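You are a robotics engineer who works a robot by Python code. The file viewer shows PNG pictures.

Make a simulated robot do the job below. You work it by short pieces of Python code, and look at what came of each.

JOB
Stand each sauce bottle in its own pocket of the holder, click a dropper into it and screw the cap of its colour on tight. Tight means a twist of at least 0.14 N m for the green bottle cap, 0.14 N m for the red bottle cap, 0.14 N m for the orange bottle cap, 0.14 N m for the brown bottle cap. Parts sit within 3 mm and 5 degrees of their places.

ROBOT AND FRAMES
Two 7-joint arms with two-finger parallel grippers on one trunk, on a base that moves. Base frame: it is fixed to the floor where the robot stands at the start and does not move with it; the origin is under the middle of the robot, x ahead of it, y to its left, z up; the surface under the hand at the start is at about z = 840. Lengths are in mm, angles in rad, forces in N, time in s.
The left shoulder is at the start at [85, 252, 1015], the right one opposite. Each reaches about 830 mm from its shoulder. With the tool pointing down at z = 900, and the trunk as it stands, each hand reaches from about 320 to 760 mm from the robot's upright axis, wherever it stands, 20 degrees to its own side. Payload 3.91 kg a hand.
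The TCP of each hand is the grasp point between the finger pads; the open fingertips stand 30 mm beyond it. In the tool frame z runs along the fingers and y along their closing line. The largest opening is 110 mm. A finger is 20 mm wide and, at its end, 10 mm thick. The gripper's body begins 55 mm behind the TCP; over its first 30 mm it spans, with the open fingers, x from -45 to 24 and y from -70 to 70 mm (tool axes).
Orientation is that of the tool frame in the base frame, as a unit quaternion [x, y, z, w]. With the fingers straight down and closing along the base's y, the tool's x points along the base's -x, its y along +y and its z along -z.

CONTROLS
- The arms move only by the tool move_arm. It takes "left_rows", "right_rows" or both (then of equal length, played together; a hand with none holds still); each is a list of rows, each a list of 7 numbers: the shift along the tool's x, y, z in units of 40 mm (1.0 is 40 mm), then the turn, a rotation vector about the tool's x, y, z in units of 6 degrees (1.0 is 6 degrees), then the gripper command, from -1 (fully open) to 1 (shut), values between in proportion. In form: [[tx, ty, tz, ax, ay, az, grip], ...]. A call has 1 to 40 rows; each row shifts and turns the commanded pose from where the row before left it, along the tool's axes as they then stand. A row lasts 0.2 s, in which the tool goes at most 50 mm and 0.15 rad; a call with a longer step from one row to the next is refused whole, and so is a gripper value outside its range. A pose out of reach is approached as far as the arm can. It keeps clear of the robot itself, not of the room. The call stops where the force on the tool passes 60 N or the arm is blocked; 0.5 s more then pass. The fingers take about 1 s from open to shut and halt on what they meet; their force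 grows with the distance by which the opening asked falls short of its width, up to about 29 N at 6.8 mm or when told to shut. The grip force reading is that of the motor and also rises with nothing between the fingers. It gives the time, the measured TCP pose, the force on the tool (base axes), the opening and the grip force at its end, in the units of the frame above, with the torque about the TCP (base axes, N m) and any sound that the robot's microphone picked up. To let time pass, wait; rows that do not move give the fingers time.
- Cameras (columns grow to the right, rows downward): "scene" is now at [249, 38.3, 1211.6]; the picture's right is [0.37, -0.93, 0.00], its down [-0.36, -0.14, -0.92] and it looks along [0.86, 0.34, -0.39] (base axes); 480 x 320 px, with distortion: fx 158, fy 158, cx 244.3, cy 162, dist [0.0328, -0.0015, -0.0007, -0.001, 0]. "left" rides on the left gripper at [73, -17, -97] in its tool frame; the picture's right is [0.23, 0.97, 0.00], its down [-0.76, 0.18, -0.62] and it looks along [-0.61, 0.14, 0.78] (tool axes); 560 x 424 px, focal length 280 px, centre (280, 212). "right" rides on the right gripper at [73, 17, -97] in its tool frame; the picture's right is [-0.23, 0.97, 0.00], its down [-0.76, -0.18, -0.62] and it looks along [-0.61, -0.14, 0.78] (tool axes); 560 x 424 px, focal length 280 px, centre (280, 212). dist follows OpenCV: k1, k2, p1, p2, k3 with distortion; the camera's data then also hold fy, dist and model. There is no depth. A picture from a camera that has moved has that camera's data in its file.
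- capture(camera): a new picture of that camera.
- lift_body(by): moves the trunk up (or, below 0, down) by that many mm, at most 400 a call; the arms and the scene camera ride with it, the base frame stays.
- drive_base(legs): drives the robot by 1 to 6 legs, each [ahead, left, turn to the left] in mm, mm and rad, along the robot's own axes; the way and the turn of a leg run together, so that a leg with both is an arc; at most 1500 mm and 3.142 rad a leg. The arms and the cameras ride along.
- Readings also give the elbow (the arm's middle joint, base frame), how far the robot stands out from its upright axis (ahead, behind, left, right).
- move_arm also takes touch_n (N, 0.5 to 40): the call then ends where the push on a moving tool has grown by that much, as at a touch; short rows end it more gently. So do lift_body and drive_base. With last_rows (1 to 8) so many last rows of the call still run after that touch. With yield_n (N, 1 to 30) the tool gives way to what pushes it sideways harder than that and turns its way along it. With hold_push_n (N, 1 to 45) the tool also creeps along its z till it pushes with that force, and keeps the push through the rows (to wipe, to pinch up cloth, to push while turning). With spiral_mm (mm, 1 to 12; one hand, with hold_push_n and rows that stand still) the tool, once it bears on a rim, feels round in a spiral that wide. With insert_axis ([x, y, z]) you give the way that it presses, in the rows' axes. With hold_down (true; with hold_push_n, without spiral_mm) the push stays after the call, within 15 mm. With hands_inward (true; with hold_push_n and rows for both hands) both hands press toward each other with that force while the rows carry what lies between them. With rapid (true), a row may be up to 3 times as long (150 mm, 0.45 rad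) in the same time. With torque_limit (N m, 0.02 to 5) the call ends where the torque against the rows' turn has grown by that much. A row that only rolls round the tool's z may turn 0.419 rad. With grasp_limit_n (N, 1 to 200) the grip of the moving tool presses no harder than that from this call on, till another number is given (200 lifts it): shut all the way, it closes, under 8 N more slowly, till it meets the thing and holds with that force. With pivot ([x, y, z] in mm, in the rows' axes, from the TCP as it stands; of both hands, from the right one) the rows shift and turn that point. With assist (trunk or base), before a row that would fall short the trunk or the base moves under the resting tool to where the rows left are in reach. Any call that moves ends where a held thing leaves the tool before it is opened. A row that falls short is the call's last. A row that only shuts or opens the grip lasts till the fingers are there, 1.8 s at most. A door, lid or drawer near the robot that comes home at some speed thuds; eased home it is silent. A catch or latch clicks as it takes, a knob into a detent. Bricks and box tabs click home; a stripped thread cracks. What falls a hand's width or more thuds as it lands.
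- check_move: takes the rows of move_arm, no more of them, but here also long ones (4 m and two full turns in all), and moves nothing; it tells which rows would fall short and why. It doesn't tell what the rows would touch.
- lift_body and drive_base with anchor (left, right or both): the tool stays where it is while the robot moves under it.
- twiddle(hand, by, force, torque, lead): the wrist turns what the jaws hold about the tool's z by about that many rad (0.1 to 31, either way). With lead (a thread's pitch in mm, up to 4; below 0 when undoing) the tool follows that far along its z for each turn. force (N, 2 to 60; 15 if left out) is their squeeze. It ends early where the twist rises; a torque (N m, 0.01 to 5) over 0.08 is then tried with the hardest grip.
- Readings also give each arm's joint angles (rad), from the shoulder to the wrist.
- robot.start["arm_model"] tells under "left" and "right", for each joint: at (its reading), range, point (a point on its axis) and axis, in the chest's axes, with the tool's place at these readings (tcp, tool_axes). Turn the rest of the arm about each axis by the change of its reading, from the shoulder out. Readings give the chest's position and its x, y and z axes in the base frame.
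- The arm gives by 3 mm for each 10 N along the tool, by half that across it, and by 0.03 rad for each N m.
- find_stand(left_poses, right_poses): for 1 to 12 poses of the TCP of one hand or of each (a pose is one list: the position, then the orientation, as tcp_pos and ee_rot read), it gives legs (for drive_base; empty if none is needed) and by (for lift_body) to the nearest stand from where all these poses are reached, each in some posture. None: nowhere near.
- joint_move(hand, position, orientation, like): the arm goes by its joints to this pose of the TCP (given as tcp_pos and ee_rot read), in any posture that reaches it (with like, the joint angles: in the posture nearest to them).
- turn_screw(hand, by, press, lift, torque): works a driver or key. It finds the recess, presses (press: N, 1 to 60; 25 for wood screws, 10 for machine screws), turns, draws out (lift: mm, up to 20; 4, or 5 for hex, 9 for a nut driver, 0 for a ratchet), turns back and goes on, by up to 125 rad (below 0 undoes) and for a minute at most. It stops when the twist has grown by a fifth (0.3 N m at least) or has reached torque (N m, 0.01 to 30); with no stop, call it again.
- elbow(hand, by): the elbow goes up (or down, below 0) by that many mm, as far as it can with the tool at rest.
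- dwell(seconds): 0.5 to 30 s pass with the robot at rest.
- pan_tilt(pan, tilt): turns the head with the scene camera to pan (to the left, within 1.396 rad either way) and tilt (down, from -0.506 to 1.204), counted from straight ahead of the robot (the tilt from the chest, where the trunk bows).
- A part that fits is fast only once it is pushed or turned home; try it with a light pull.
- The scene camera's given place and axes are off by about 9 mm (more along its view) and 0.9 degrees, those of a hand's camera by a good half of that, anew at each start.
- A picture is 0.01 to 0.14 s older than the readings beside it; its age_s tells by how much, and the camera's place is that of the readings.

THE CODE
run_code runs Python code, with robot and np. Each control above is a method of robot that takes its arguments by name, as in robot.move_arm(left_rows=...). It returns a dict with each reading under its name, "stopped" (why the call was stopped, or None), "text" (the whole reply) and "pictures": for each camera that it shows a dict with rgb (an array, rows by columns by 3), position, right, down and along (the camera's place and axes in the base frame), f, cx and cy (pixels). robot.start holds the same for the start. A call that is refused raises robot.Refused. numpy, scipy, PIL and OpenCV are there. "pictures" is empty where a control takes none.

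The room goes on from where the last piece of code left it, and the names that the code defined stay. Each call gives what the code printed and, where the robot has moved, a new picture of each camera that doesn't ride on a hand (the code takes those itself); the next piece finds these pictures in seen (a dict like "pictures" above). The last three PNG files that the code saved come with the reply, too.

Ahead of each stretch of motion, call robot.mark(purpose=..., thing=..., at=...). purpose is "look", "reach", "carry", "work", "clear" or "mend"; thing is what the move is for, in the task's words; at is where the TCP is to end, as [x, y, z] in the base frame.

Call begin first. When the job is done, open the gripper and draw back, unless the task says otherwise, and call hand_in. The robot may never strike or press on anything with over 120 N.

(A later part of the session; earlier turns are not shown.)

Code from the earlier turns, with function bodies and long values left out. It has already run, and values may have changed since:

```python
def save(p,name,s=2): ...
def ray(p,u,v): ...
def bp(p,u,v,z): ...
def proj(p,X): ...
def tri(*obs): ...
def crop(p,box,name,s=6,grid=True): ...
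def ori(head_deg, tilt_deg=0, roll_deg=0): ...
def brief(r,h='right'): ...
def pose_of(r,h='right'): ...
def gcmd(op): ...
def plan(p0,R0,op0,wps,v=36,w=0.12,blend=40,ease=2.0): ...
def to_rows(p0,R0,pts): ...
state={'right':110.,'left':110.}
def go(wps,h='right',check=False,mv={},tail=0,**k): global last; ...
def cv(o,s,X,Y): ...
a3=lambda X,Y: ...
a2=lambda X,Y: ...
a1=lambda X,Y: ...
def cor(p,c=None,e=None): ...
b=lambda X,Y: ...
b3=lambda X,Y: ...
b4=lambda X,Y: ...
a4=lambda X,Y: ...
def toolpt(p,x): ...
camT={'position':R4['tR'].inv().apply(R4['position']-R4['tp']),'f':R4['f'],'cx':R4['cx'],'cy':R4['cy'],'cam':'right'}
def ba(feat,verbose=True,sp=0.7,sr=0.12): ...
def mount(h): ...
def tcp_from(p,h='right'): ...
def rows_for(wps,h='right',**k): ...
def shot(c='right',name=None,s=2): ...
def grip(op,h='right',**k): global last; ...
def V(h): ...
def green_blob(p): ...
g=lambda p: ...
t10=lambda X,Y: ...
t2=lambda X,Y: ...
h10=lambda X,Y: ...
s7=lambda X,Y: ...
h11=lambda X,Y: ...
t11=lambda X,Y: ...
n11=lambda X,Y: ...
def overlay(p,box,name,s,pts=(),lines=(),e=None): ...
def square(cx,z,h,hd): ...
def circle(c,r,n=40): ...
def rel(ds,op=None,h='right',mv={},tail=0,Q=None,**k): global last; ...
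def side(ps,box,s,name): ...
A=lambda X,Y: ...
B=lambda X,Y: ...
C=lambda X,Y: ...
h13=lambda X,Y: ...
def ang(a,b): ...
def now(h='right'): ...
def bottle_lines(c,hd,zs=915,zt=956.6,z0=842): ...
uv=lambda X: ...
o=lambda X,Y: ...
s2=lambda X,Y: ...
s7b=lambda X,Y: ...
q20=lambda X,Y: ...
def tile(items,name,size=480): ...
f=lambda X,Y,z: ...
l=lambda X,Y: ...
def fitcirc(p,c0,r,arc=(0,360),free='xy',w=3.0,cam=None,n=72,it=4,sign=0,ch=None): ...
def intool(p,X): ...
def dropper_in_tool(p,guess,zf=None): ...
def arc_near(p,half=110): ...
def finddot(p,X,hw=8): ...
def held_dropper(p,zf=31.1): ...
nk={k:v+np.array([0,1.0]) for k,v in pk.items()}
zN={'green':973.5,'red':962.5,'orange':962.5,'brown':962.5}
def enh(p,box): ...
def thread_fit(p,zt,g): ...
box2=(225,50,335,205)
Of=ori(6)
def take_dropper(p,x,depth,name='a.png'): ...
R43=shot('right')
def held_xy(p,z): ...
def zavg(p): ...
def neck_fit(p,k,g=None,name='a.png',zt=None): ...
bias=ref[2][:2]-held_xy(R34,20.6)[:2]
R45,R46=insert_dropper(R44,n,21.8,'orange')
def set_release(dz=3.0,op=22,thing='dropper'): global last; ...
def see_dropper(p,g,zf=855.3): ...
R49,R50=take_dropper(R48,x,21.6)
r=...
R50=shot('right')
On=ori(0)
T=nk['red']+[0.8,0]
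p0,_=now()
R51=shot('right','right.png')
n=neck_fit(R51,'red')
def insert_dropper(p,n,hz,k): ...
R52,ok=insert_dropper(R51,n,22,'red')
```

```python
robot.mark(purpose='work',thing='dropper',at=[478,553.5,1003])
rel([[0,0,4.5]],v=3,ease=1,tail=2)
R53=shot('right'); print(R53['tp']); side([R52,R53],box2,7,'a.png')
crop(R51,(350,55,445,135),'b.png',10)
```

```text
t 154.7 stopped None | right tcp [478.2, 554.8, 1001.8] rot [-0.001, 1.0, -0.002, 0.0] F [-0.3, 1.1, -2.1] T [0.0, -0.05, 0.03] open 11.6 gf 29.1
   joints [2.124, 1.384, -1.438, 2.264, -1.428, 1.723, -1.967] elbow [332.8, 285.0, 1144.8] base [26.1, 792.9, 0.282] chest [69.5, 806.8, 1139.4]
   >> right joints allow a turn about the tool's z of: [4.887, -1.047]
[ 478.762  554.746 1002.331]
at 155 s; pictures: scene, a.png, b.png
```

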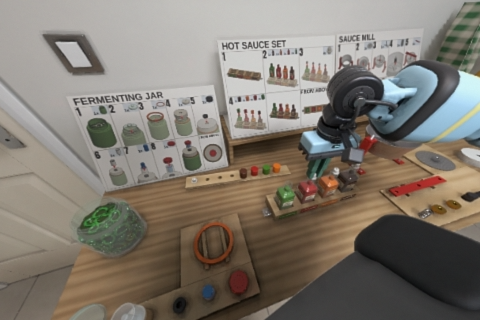

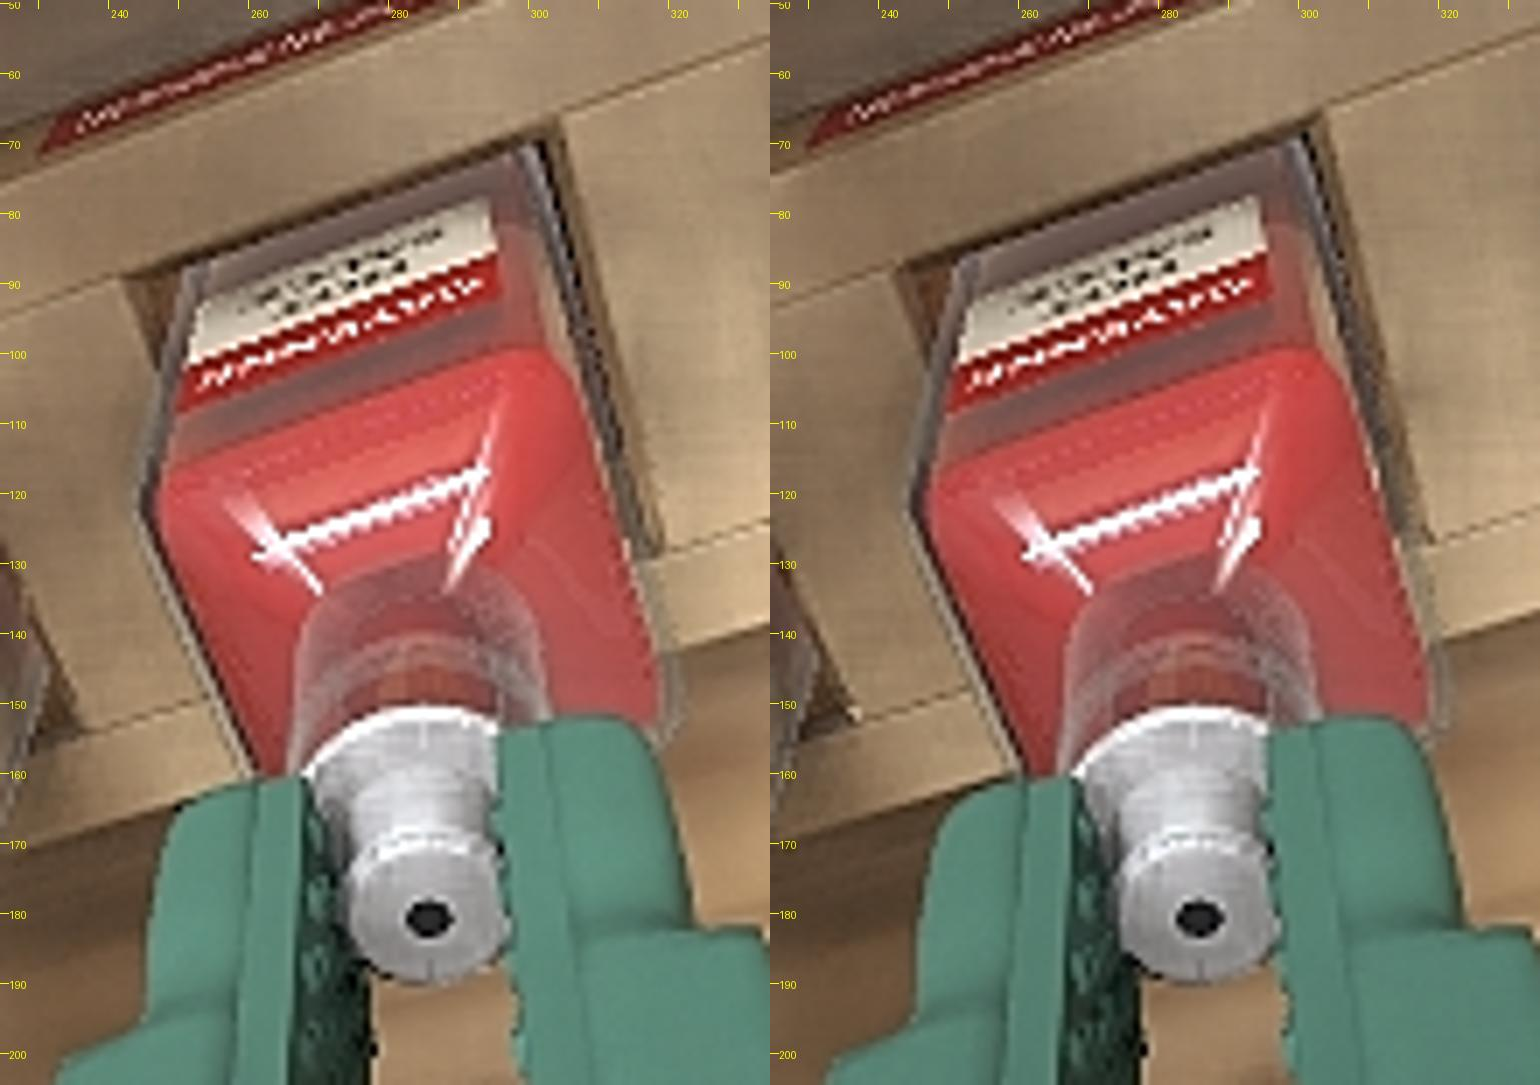

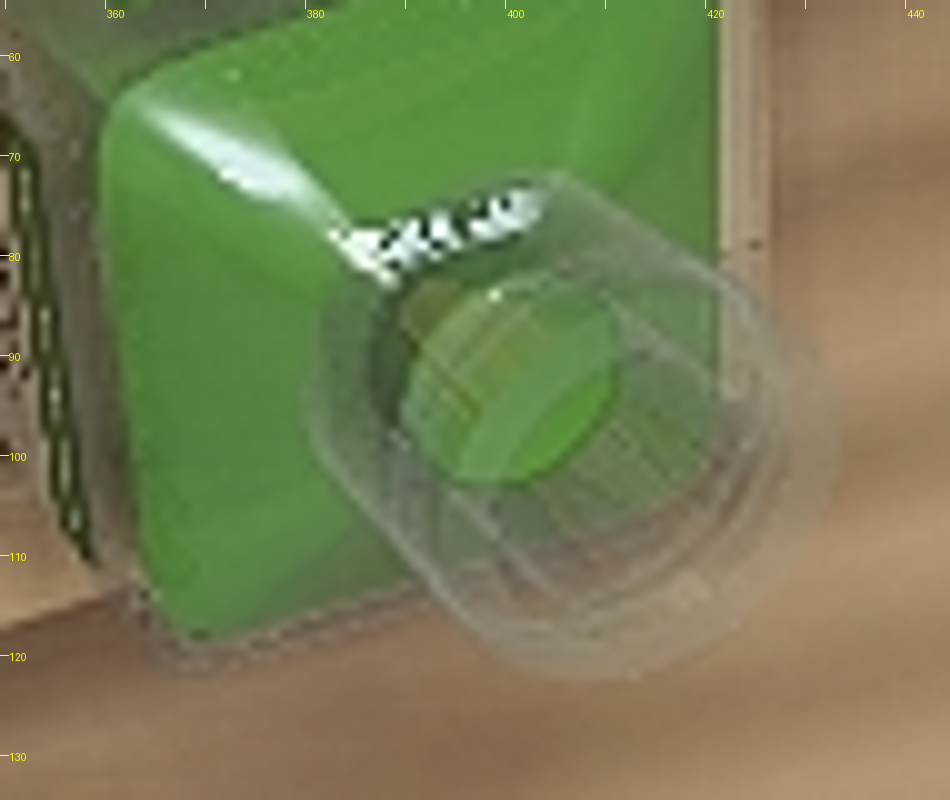

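```python
for z in (962.5,968,973.5): print(z,bp(cor(R51),412.3,102.3,z+0.7))
set_release(3.2)
D3=np.array([626.0,899.0]); p0,_=now()
wp=[([p0[0],p0[1],1042],On,22),([*(D3-[35,60]),1025],Of,22),([*D3,955],Of,22),([*D3,914],Of,22)]
robot.mark(purpose='reach',thing='dropper',at=[*map(float,D3),889.5])
go(wp,v=32,tail=2,blend=22)
R54=shot('right','right.png'); print(R54['tp'])
x=see_dropper(R54,D3,857)
```

```text
962.5 [471.875 625.565 963.2  ]
968 [469.618 623.467 968.7  ]
973.5 [467.361 621.369 974.2  ]
t 155.8 stopped None | right tcp [479.4, 554.3, 999.3] rot [-0.001, 1.0, 0.001, 0.001] F [0.5, -1.1, -0.5] T [-0.12, 0.03, -0.02] open 11.6 gf 28.5
   joints [2.117, 1.384, -1.44, 2.264, -1.433, 1.714, -1.969] elbow [332.8, 285.0, 1144.8] base [26.1, 792.9, 0.282] chest [69.3, 806.7, 1139.4]
   >> right joints allow a turn about the tool's z of: [4.887, -1.047]
t 156.3 stopped None | right tcp [479.5, 554.5, 999.4] rot [-0.001, 1.0, 0.0, 0.001] F [-0.2, 0.2, -1.2] T [0.0, -0.02, 0.0] open 21.4 gf 0.1
   joints [2.117, 1.384, -1.44, 2.264, -1.435, 1.714, -1.967] elbow [335.9, 287.8, 1142.1] base [26.1, 792.9, 0.282] chest [69.3, 806.9, 1139.4]
   >> right joints allow a turn about the tool's z of: [4.887, -1.047]
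t 160.4 stopped None | right tcp [624.7, 900.2, 914.1] rot [-0.055, 0.999, -0.001, -0.001] F [0.2, 0.5, 0.1] T [0.02, -0.02, -0.02] open 21.4 gf 0.1
   joints [1.988, 0.208, -1.552, 1.124, -1.625, 1.553, -2.049] elbow [483.9, 623.6, 1112.5] base [26.1, 792.9, 0.282] chest [69.4, 806.9, 1139.4]
   >> right joints allow a turn about the tool's z of: [5.061, -0.873]
[624.893 899.026 913.645]
dot [625.135 896.553 867.272] flange [625.068 896.356 856.772  10.151] 0.09925288959368961 tool [ 0.022 -2.462 56.882]
at 160 s; pictures: scene, right.png, b.png
```

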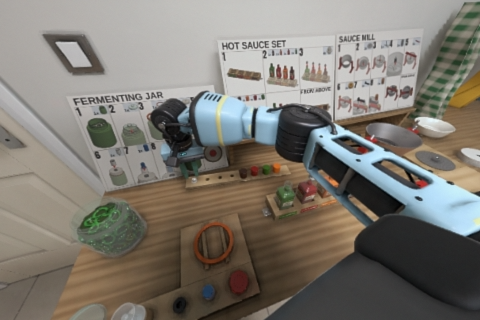

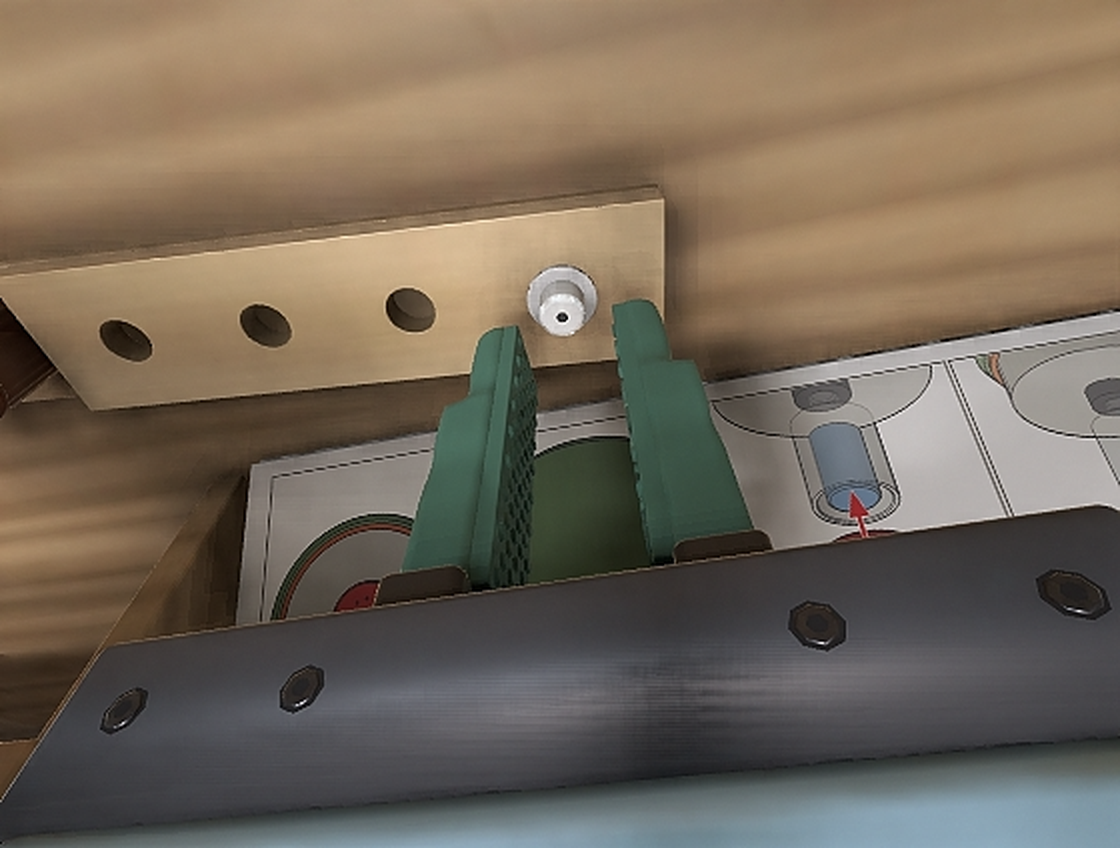

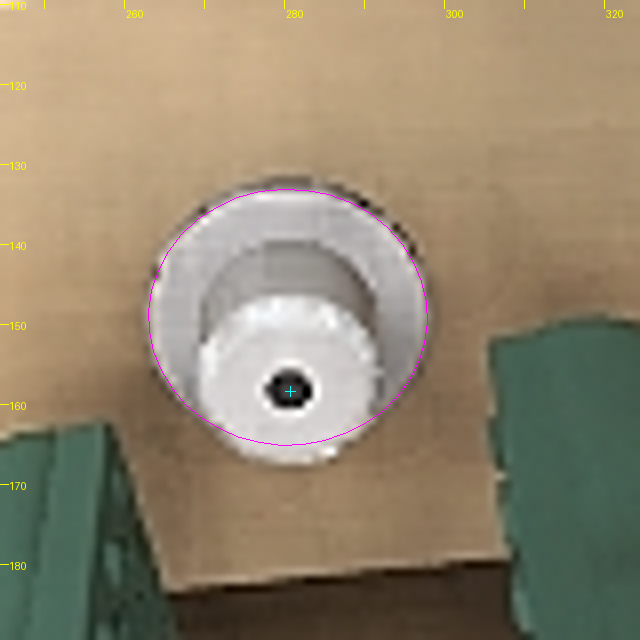

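```python
zN['green']=962.5
tip=toolpt(R54,[0,0,25]); d=np.r_[x[:2]-tip[:2],-23.7]; print(d)
rel([d*[1,1,0.4],d],v=8,ease=1,blend=4,tail=1)
R55=shot('right'); print(zavg(R55),held_xy(R55,22),held_dropper(R55,32.5)); side([R49,R55],(245,130,325,215),9,'a.png')
```

```text
[  0.239  -2.475 -23.7  ]
t 161.9 stopped None | right tcp [624.8, 895.7, 889.0] rot [-0.053, 0.999, -0.001, -0.001] F [0.0, 0.4, -0.6] T [-0.01, 0.0, -0.02] open 21.4 gf 0.0
   joints [1.951, 0.215, -1.567, 1.126, -1.648, 1.517, -2.051] elbow [484.1, 624.3, 1096.5] base [26.1, 792.9, 0.282] chest [69.3, 806.8, 1139.4]
   >> right joints allow a turn about the tool's z of: [5.061, -0.873]
889.9176337007898 [-0.106  1.373 22.   ] (array([-2.453,  0.849, 36.683, 10.4  ]), 0.11180513972528949, array([-0.446,  1.38 , 32.5  , 10.4  ]), 0.21275379455195348)
at 162 s; pictures: scene, a.png
```

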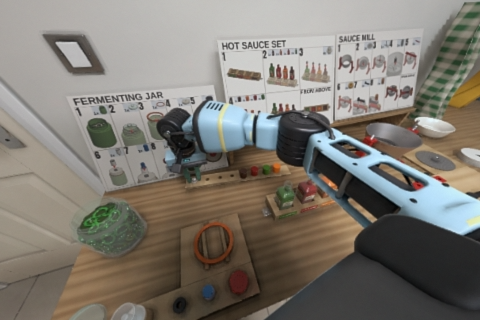

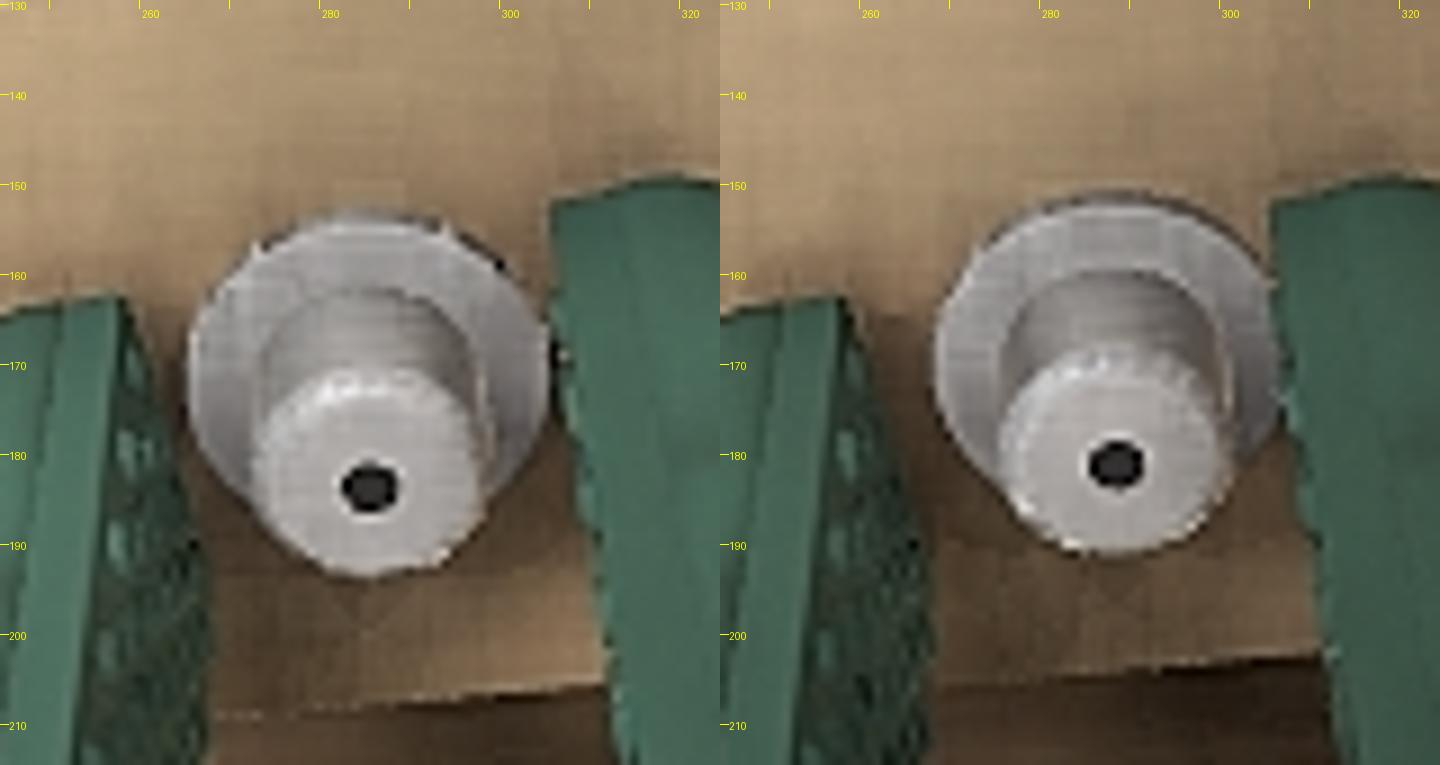

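```python
r=robot.move_arm(right_rows=[[0,1.1/40,0,0,0,0,gcmd(21)],[0,0,0,0,0,0,1]]); last=r; state['right']=0; brief(r)
R56=shot('right'); side([R50,R56],(245,130,325,215),9,'a.png'); print(R56['tp'],held_xy(R56,22.3))
```

```text
t 162.6 stopped None | right tcp [624.5, 896.6, 888.8] rot [-0.053, 0.999, -0.001, -0.001] F [-0.6, 0.6, 0.8] T [0.0, 0.01, 0.0] open 11.6 gf 29.3
   joints [1.953, 0.211, -1.567, 1.121, -1.646, 1.517, -2.053] elbow [490.0, 623.4, 1097.6] base [26.1, 792.9, 0.282] chest [69.4, 806.8, 1139.4]
   >> right joints allow a turn about the tool's z of: [5.061, -0.873]
[625.842 897.224 890.153] [ 0.034  0.12  22.3  ]
at 163 s; pictures: scene, a.png
```

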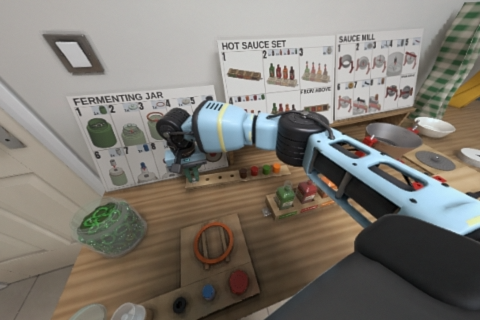

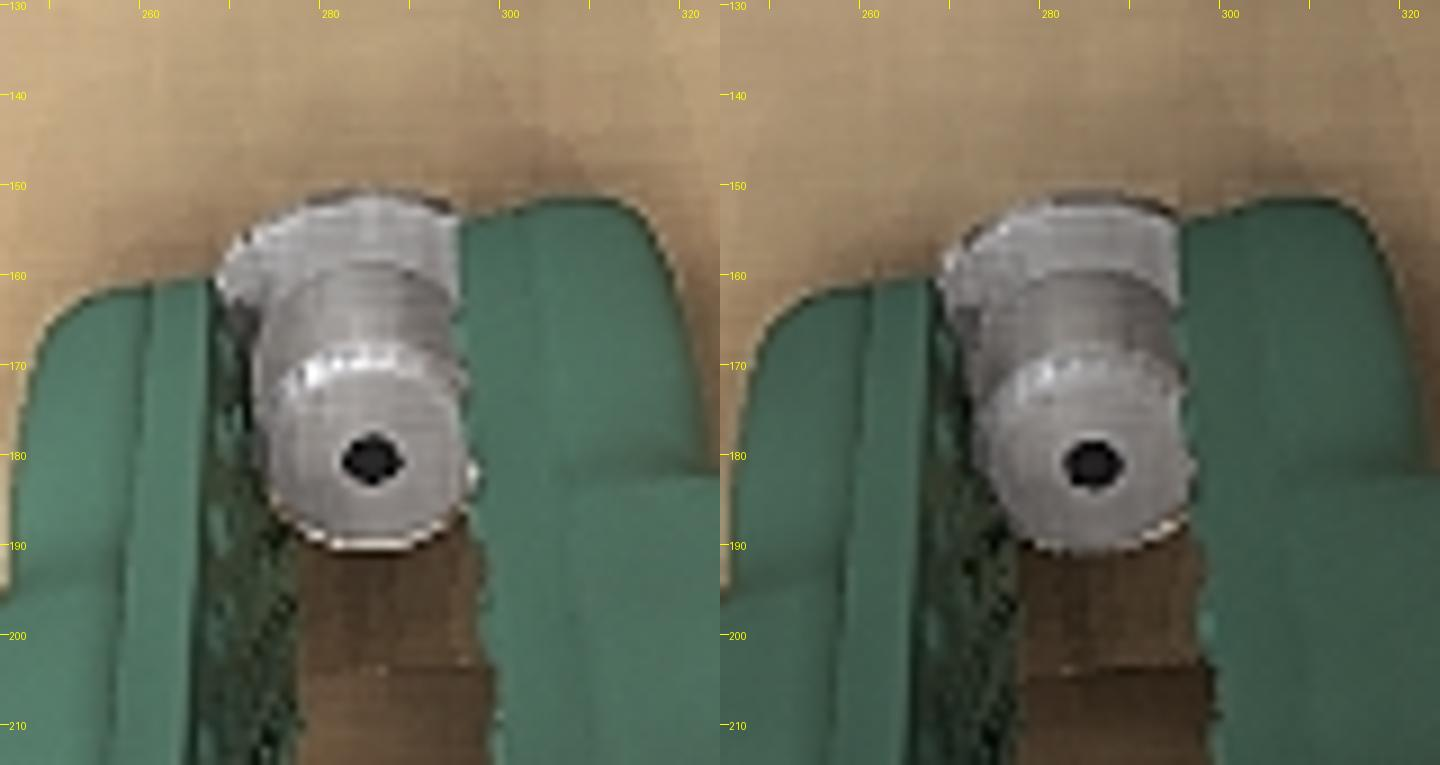

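```python
T=nk['green']+[0.3,0]; p0,_=now()
robot.mark(purpose='carry',thing='dropper',at=[*map(float,T),998])
go([([p0[0],p0[1],925],Of,0),([585,820,1030],Of,0),([*T,1050],Of,0),([*T,1028],Of,0)],v=30,ease=2.5,tail=2,blend=30)
R57=shot('right','right.png'); print(R57['tp'],T)
n=neck_fit(R57,'green')
```

```text
t 166.9 stopped None | right tcp [469.7, 625.8, 1024.6] rot [-0.052, 0.999, 0.001, 0.001] F [-0.2, -0.1, 0.7] T [-0.03, -0.01, 0.0] open 11.6 gf 28.7
   joints [2.154, 1.155, -1.401, 2.257, -1.367, 1.747, -1.84] elbow [391.5, 334.0, 1156.0] base [26.1, 792.9, 0.282] chest [69.0, 805.7, 1141.2]
   >> right joints allow a turn about the tool's z of: [4.887, -1.047]
[ 469.75   625.357 1025.111] [470.9 624.6]
neck [470.613 624.661 955.755] 0.13092310888294167 tool [-0.64  -0.958 69.355]
at 167 s; pictures: scene, right.png, a.png
```

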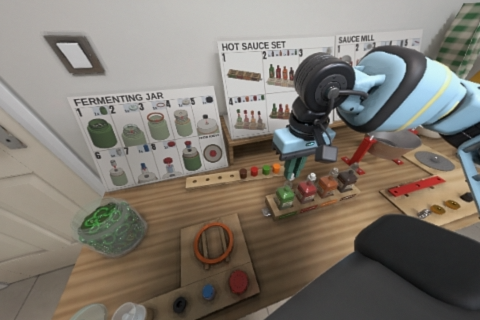

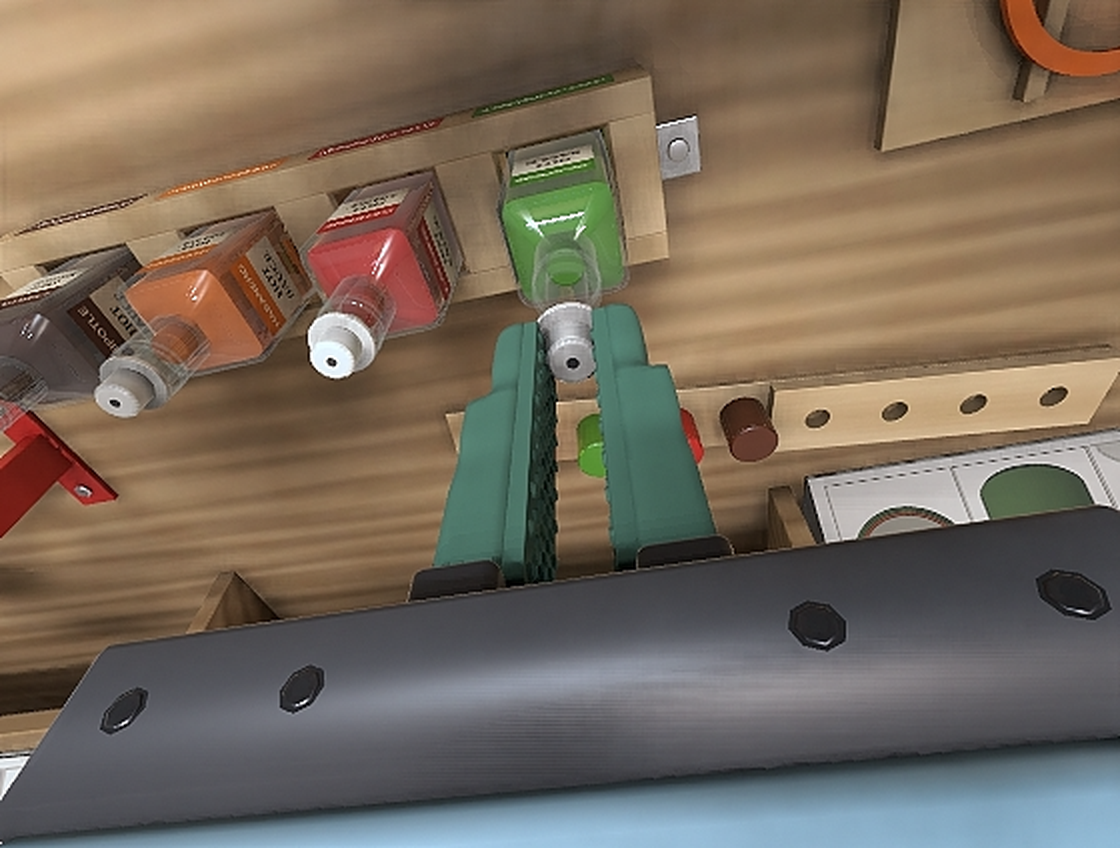

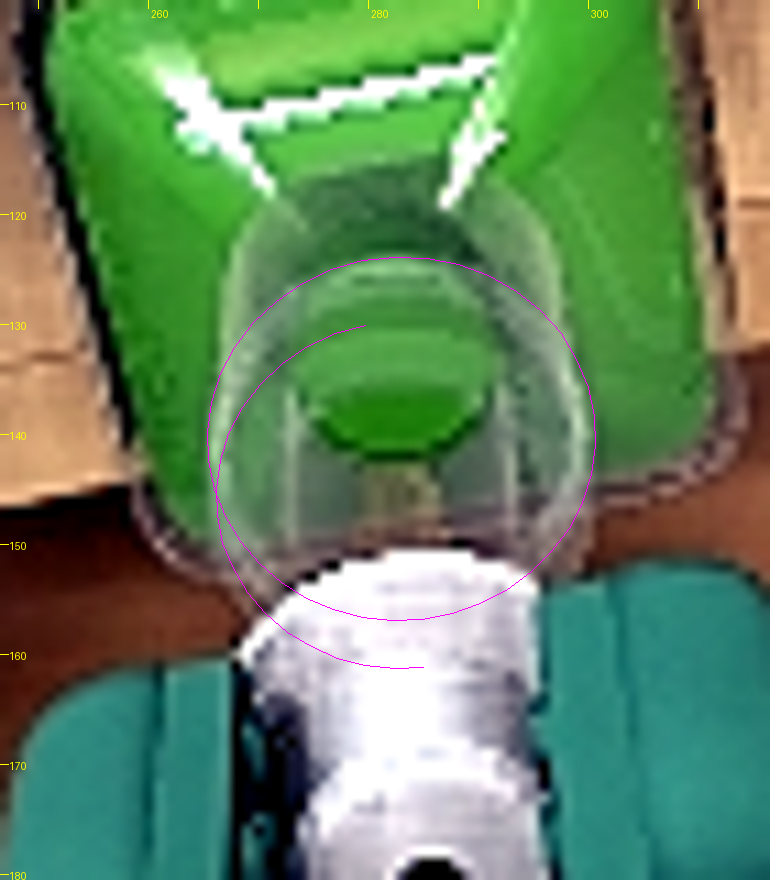

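```python
R58,ok=insert_dropper(R57,n,22.2,'green'); print(ok)
if ok:
    robot.mark(purpose='work',thing='dropper',at=[470.6,624.6,1003])
    rel([[0,0,4.5]],v=3,ease=1,tail=2)
    R59=shot('right'); print(R59['tp']); side([R58,R59],box2,7,'b.png')
```

```text
shift [ 1.097 -0.695  0.   ]
t 169.5 stopped stopped in row 10 (right hand): the force on the tool changed by as much as was asked; the commanded pose now lies on the row's line, as far along as the tool got | right tcp [471.3, 625.1, 997.1] rot [-0.052, 0.999, 0.001, 0.002] F [-0.7, 0.2, -0.1] T [0.01, -0.01, 0.04] open 11.6 gf 28.7
   joints [2.091, 1.169, -1.422, 2.274, -1.435, 1.702, -1.847] elbow [391.5, 331.3, 1144.1] base [26.1, 792.9, 0.282] chest [69.1, 805.7, 1140.8]
   >> right joints allow a turn about the tool's z of: [4.887, -1.047]
   >> heard: snap
   >> stopped in row 10 (right hand): the force on the tool changed by as much as was asked; the commanded pose now lies on the row's line, as far along as the tool got
at touch 998.394301710804
True
t 170.6 stopped None | right tcp [472.0, 624.6, 1002.9] rot [-0.052, 0.999, 0.001, 0.002] F [-0.2, -0.6, -2.9] T [-0.01, -0.03, 0.0] open 11.6 gf 29.0
   joints [2.098, 1.168, -1.415, 2.272, -1.426, 1.71, -1.847] elbow [390.4, 331.5, 1144.3] base [26.1, 792.9, 0.282] chest [69.4, 805.7, 1140.9]
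   >> right joints allow a turn about the tool's z of: [4.887, -1.047]
[ 471.955  624.492 1003.93 ]
at 171 s; pictures: scene, a.png, b.png
```

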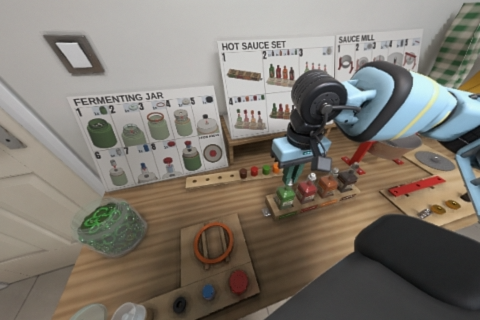

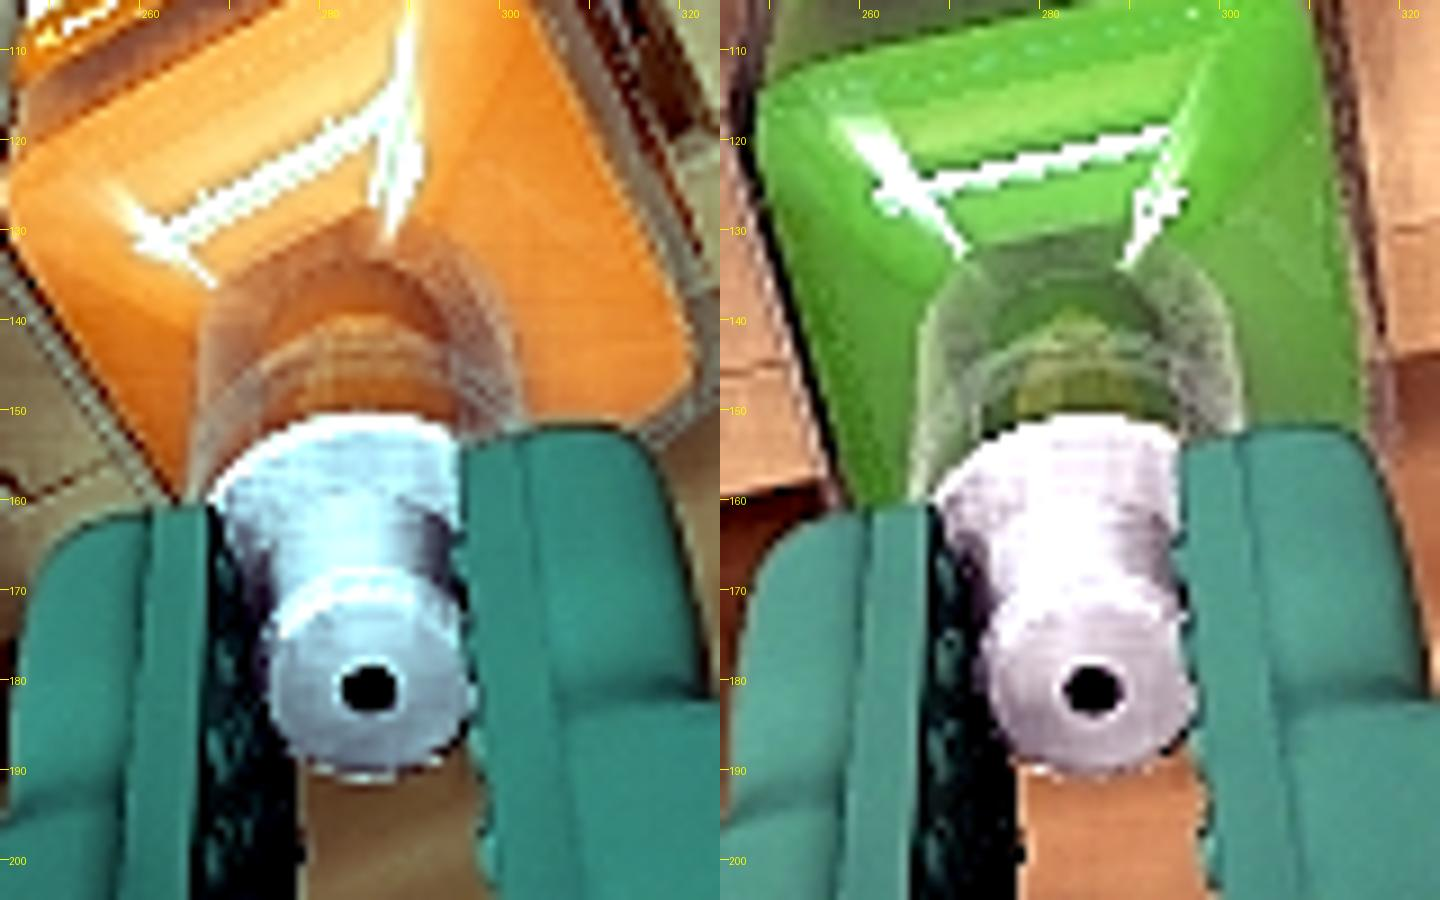

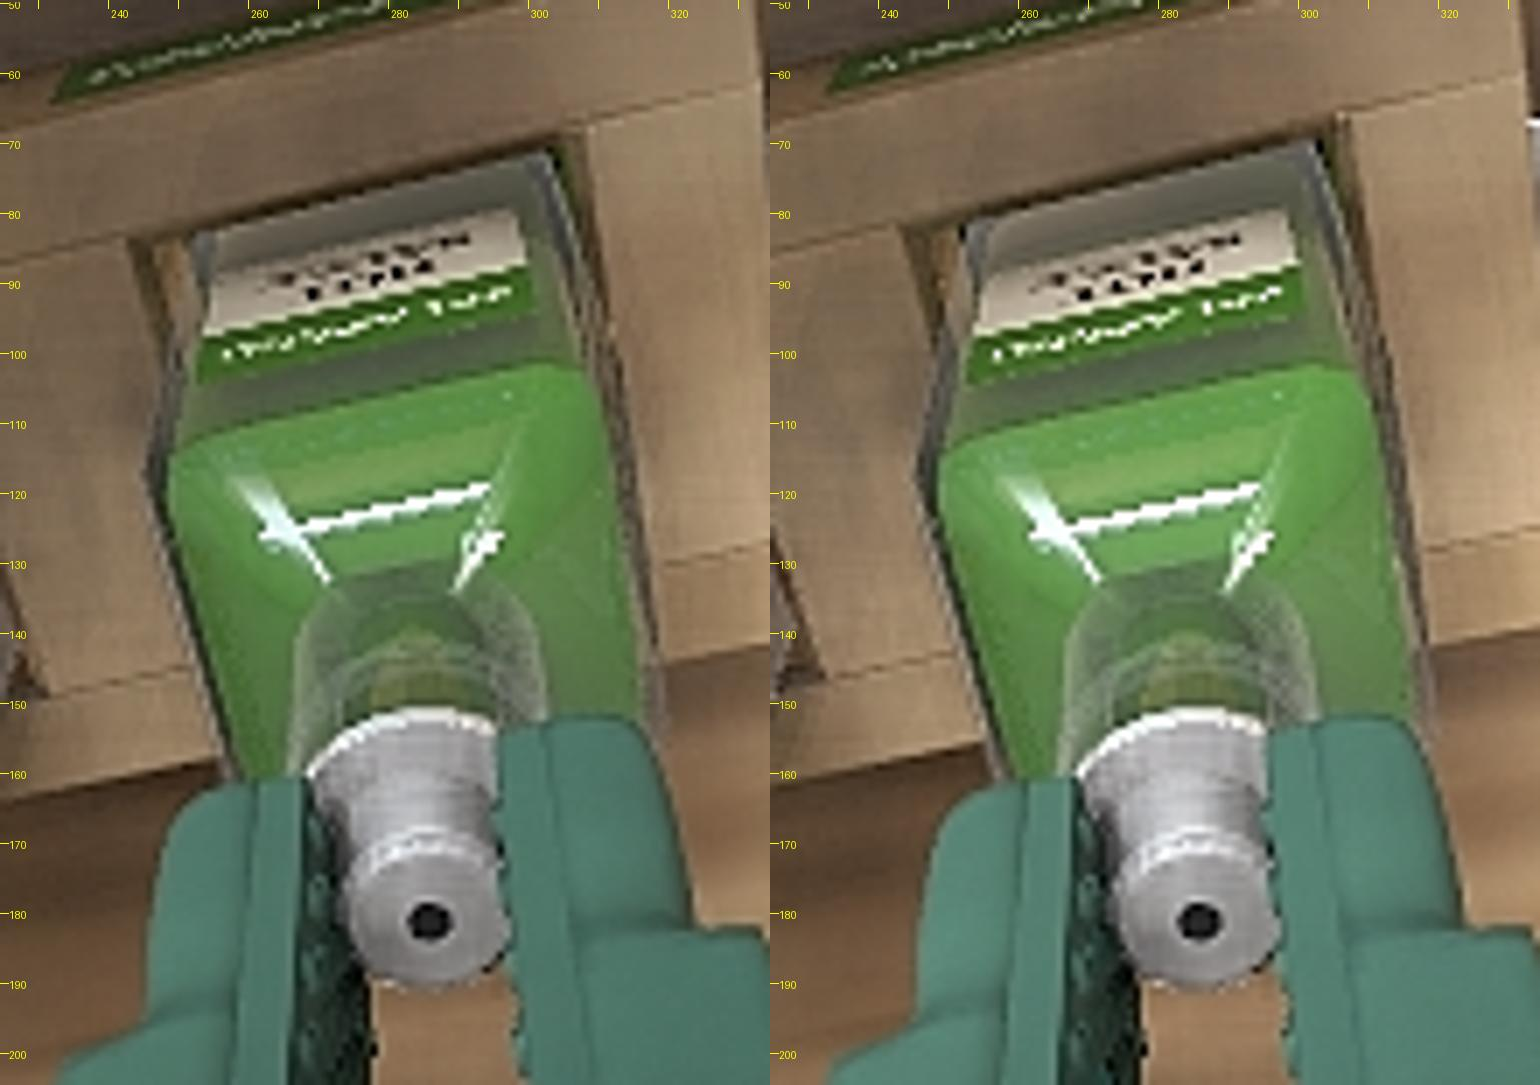

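```python
set_release(4.2)
caps={'orange':np.array([625.3,588.8]),'green':np.array([625.0,629.4]),'red':np.array([626.2,675.9]),'brown':np.array([623.0,719.6])}
Oc0=ori(3); C=caps['brown']; p0,_=now()
wp=[([p0[0],p0[1],1040],Of,24),([*(C-[25,15]),1025],Oc0,34),([*C,960],Oc0,34),([*C,914],Oc0,34)]
robot.mark(purpose='reach',thing='brown bottle cap',at=[*map(float,C),888])
go(wp,v=30,tail=2,blend=22)
R60=shot('right','right.png'); print(R60['tp'])
zC=873.8
def see_cap(p,g,name='b.png'):
    dz=p['tp'][2]-zavg(p); a=arc_near(p,105); a=(a[0]+180,a[1]+180); best=None
    for ox in (-2,0,2):
        for oy in (-2,0,2):
            x,res=fitcirc(p,[g[0]+ox,g[1]+oy,zC-0.8+dz],14,arc=a,free='xy',w=3)
            if best is None or res<best[1]: best=(x,res)
    x,res=fitcirc(p,best[0][:3],14,arc=a,free='xyr',w=1.5); print('cap',x,res,'tool',intool(p,x[:3]))
    overlay(p,(235,105,335,215),name,8,[],[circle(x[:3],x[3]),circle(x[:3]-[0,0,28.5],14)]); return x[:3]
x=see_cap(R60,C)
```

```text
t 171.4 stopped None | right tcp [471.7, 625.3, 998.4] rot [-0.052, 0.999, 0.001, 0.002] F [0.1, -0.4, -1.5] T [-0.01, 0.04, 0.01] open 11.6 gf 29.1
   joints [2.089, 1.171, -1.419, 2.276, -1.436, 1.702, -1.848] elbow [390.2, 330.3, 1143.5] base [26.1, 792.9, 0.282] chest [69.3, 805.6, 1140.9]
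   >> right joints allow a turn about the tool's z of: [4.887, -1.047]
t 171.9 stopped None | right tcp [471.8, 625.4, 998.5] rot [-0.052, 0.999, 0.001, 0.002] F [-0.5, 0.1, 0.9] T [-0.01, 0.0, -0.01] open 21.4 gf 0.0
   joints [2.089, 1.171, -1.419, 2.274, -1.436, 1.703, -1.848] elbow [390.2, 330.3, 1143.5] base [26.1, 792.9, 0.282] chest [69.2, 805.8, 1140.9]
   >> right joints allow a turn about the tool's z of: [4.887, -1.047]
t 175.0 stopped None | right tcp [621.3, 718.8, 913.0] rot [-0.028, 1.0, 0.0, -0.002] F [-0.3, 0.1, 0.3] T [-0.03, -0.01, 0.0] open 33.6 gf 0.1
   joints [1.965, 0.735, -1.529, 1.599, -1.632, 1.562, -2.047] elbow [469.1, 451.5, 1107.2] base [26.1, 792.9, 0.282] chest [70.0, 805.3, 1137.6]
   >> right joints allow a turn about the tool's z of: [5.061, -0.873]
[623.072 719.222 913.548]
cap [624.63  719.727 873.274  14.178] 0.19782742295869896 tool [-1.735  0.468 40.267]
at 175 s; pictures: scene, right.png, b.png
```

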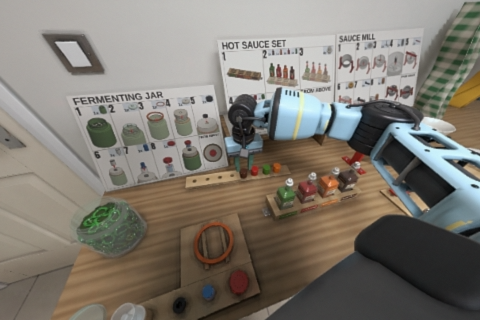

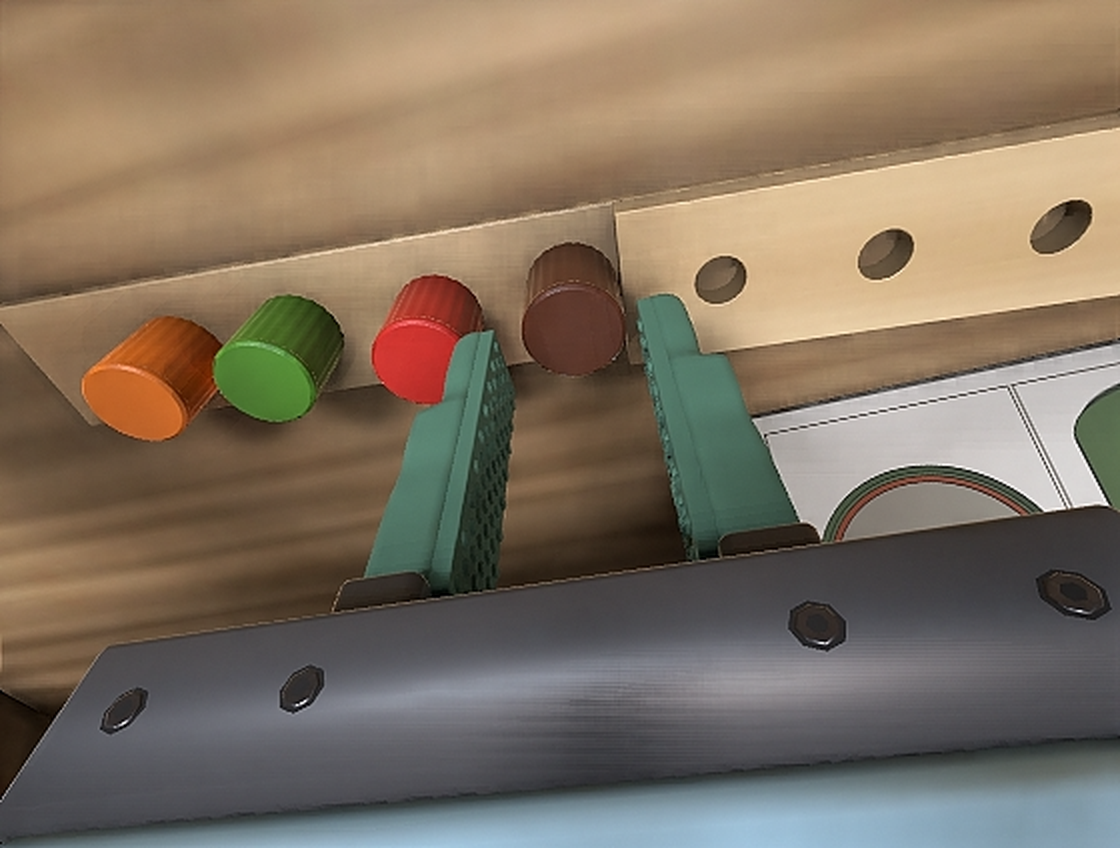

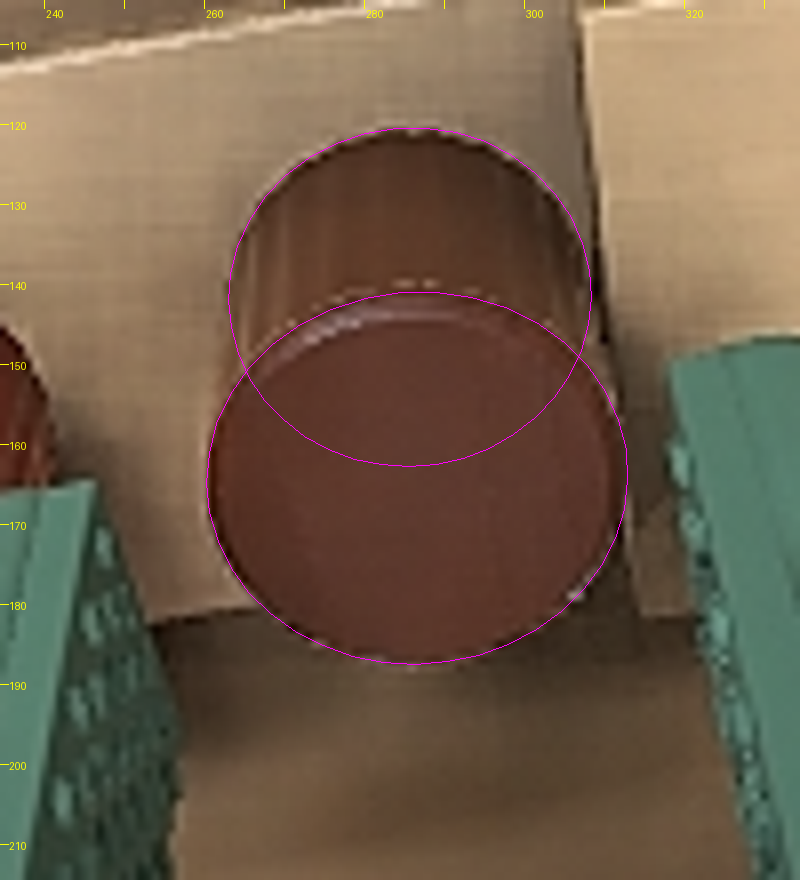

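```python
def cap_in_tool(p,z):
    x,res=fitcirc(p,[0,0,z],14.1,arc=(110,250),free='xy',cam=cor(camT),w=4)
    y,res2=fitcirc(p,[x[0],x[1],z+28.5],14,arc=(-55,55),free='xy',cam=cor(camT),w=3); return x[:3],round(res,2),y[:3],round(res2,2)
def down_to_cap(p,x,zt=889):
    tip=toolpt(p,[0,0,25]); d=np.r_[(x[:2]-tip[:2])*0.9,zt-zavg(p)]; print('move',d)
    rel([d*[1,1,0.3],d],v=5,ease=1,blend=3,tail=1,mv=dict(touch_n=5))
    q=shot('right'); z=zavg(q)-(zC-0.8); print(z,cap_in_tool(q,z)); return q,z
R61,hz=down_to_cap(R60,x); crop(R61,(230,120,345,235),'a.png',8)
```

```text
move [  1.485   0.487 -24.274]
t 176.6 stopped None | right tcp [626.0, 718.1, 889.5] rot [-0.027, 1.0, -0.001, -0.001] F [0.9, 0.2, 0.3] T [0.01, -0.02, -0.03] open 33.6 gf 0.2
   joints [1.929, 0.728, -1.541, 1.576, -1.66, 1.524, -2.063] elbow [468.0, 451.7, 1099.1] base [26.1, 792.9, 0.282] chest [70.1, 805.3, 1137.6]
   >> right joints allow a turn about the tool's z of: [5.061, -0.873]
17.442317918495064 (array([ 1.807,  1.785, 17.442]), 0.23, array([ 1.78 ,  1.739, 45.942]), 0.15)
at 177 s; pictures: scene, a.png
```

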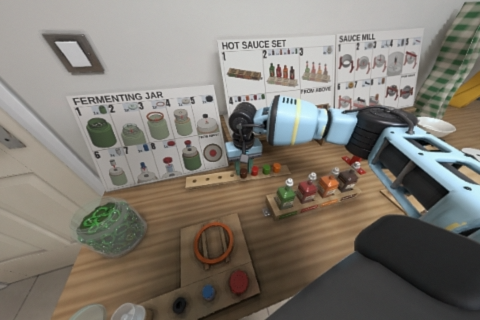

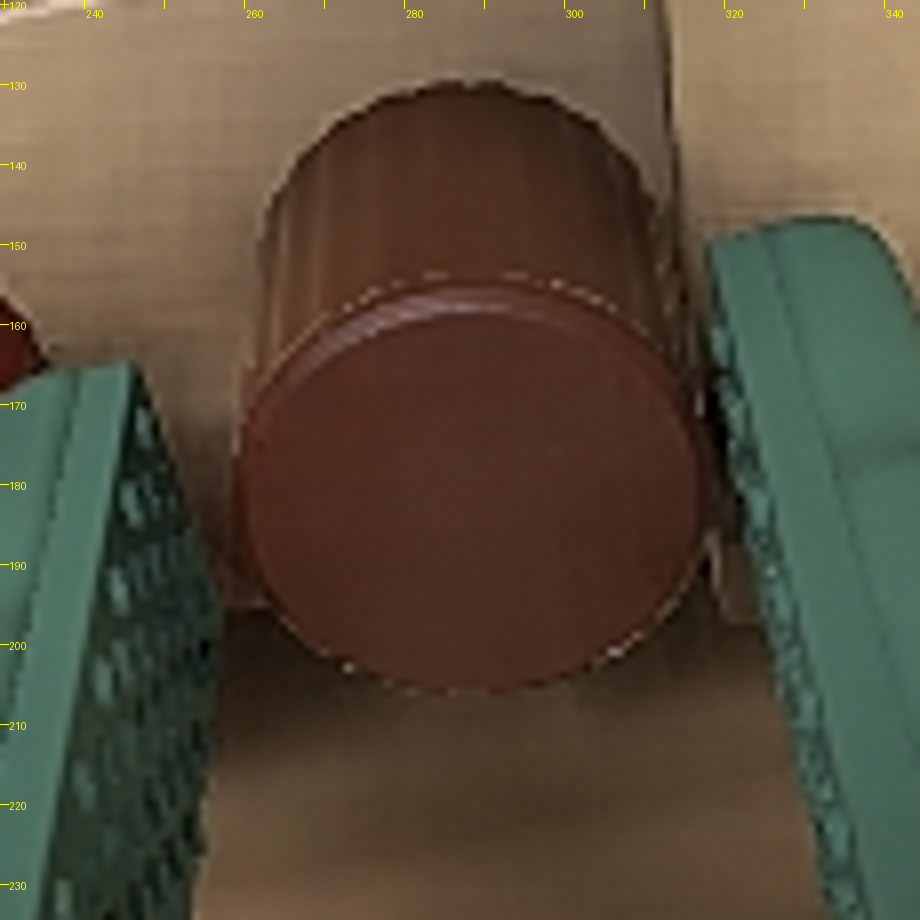

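```python
def close_on(dx,dy,op=32):
    global last
    r=robot.move_arm(right_rows=[[dx/40,dy/40,0,0,0,0,gcmd(op)],[0,0,0,0,0,0,gcmd(op)],[0,0,0,0,0,0,1]]); last=r; state['right']=0; brief(r)
close_on(1.6,1.5,33)
R62=shot('right'); hz=(hz+zavg(R62)-(zC-0.8))/2; print(hz,cap_in_tool(R62,hz)); crop(R62,(230,120,345,235),'a.png',8)
```

```text
t 177.6 stopped None | right tcp [624.1, 720.7, 887.8] rot [-0.022, 1.0, -0.001, -0.001] F [0.1, 0.4, -1.0] T [-0.02, 0.01, 0.0] open 26.5 gf 28.8
   joints [1.927, 0.724, -1.541, 1.58, -1.662, 1.524, -2.047] elbow [470.7, 457.7, 1099.1] base [26.1, 792.9, 0.282] chest [70.1, 805.3, 1137.6]
   >> right joints allow a turn about the tool's z of: [5.061, -0.873]
16.58866145372508 (array([ 0.317,  0.283, 16.589]), 0.18, array([ 0.188, -0.117, 45.089]), 0.17)
at 178 s; pictures: scene, a.png
```

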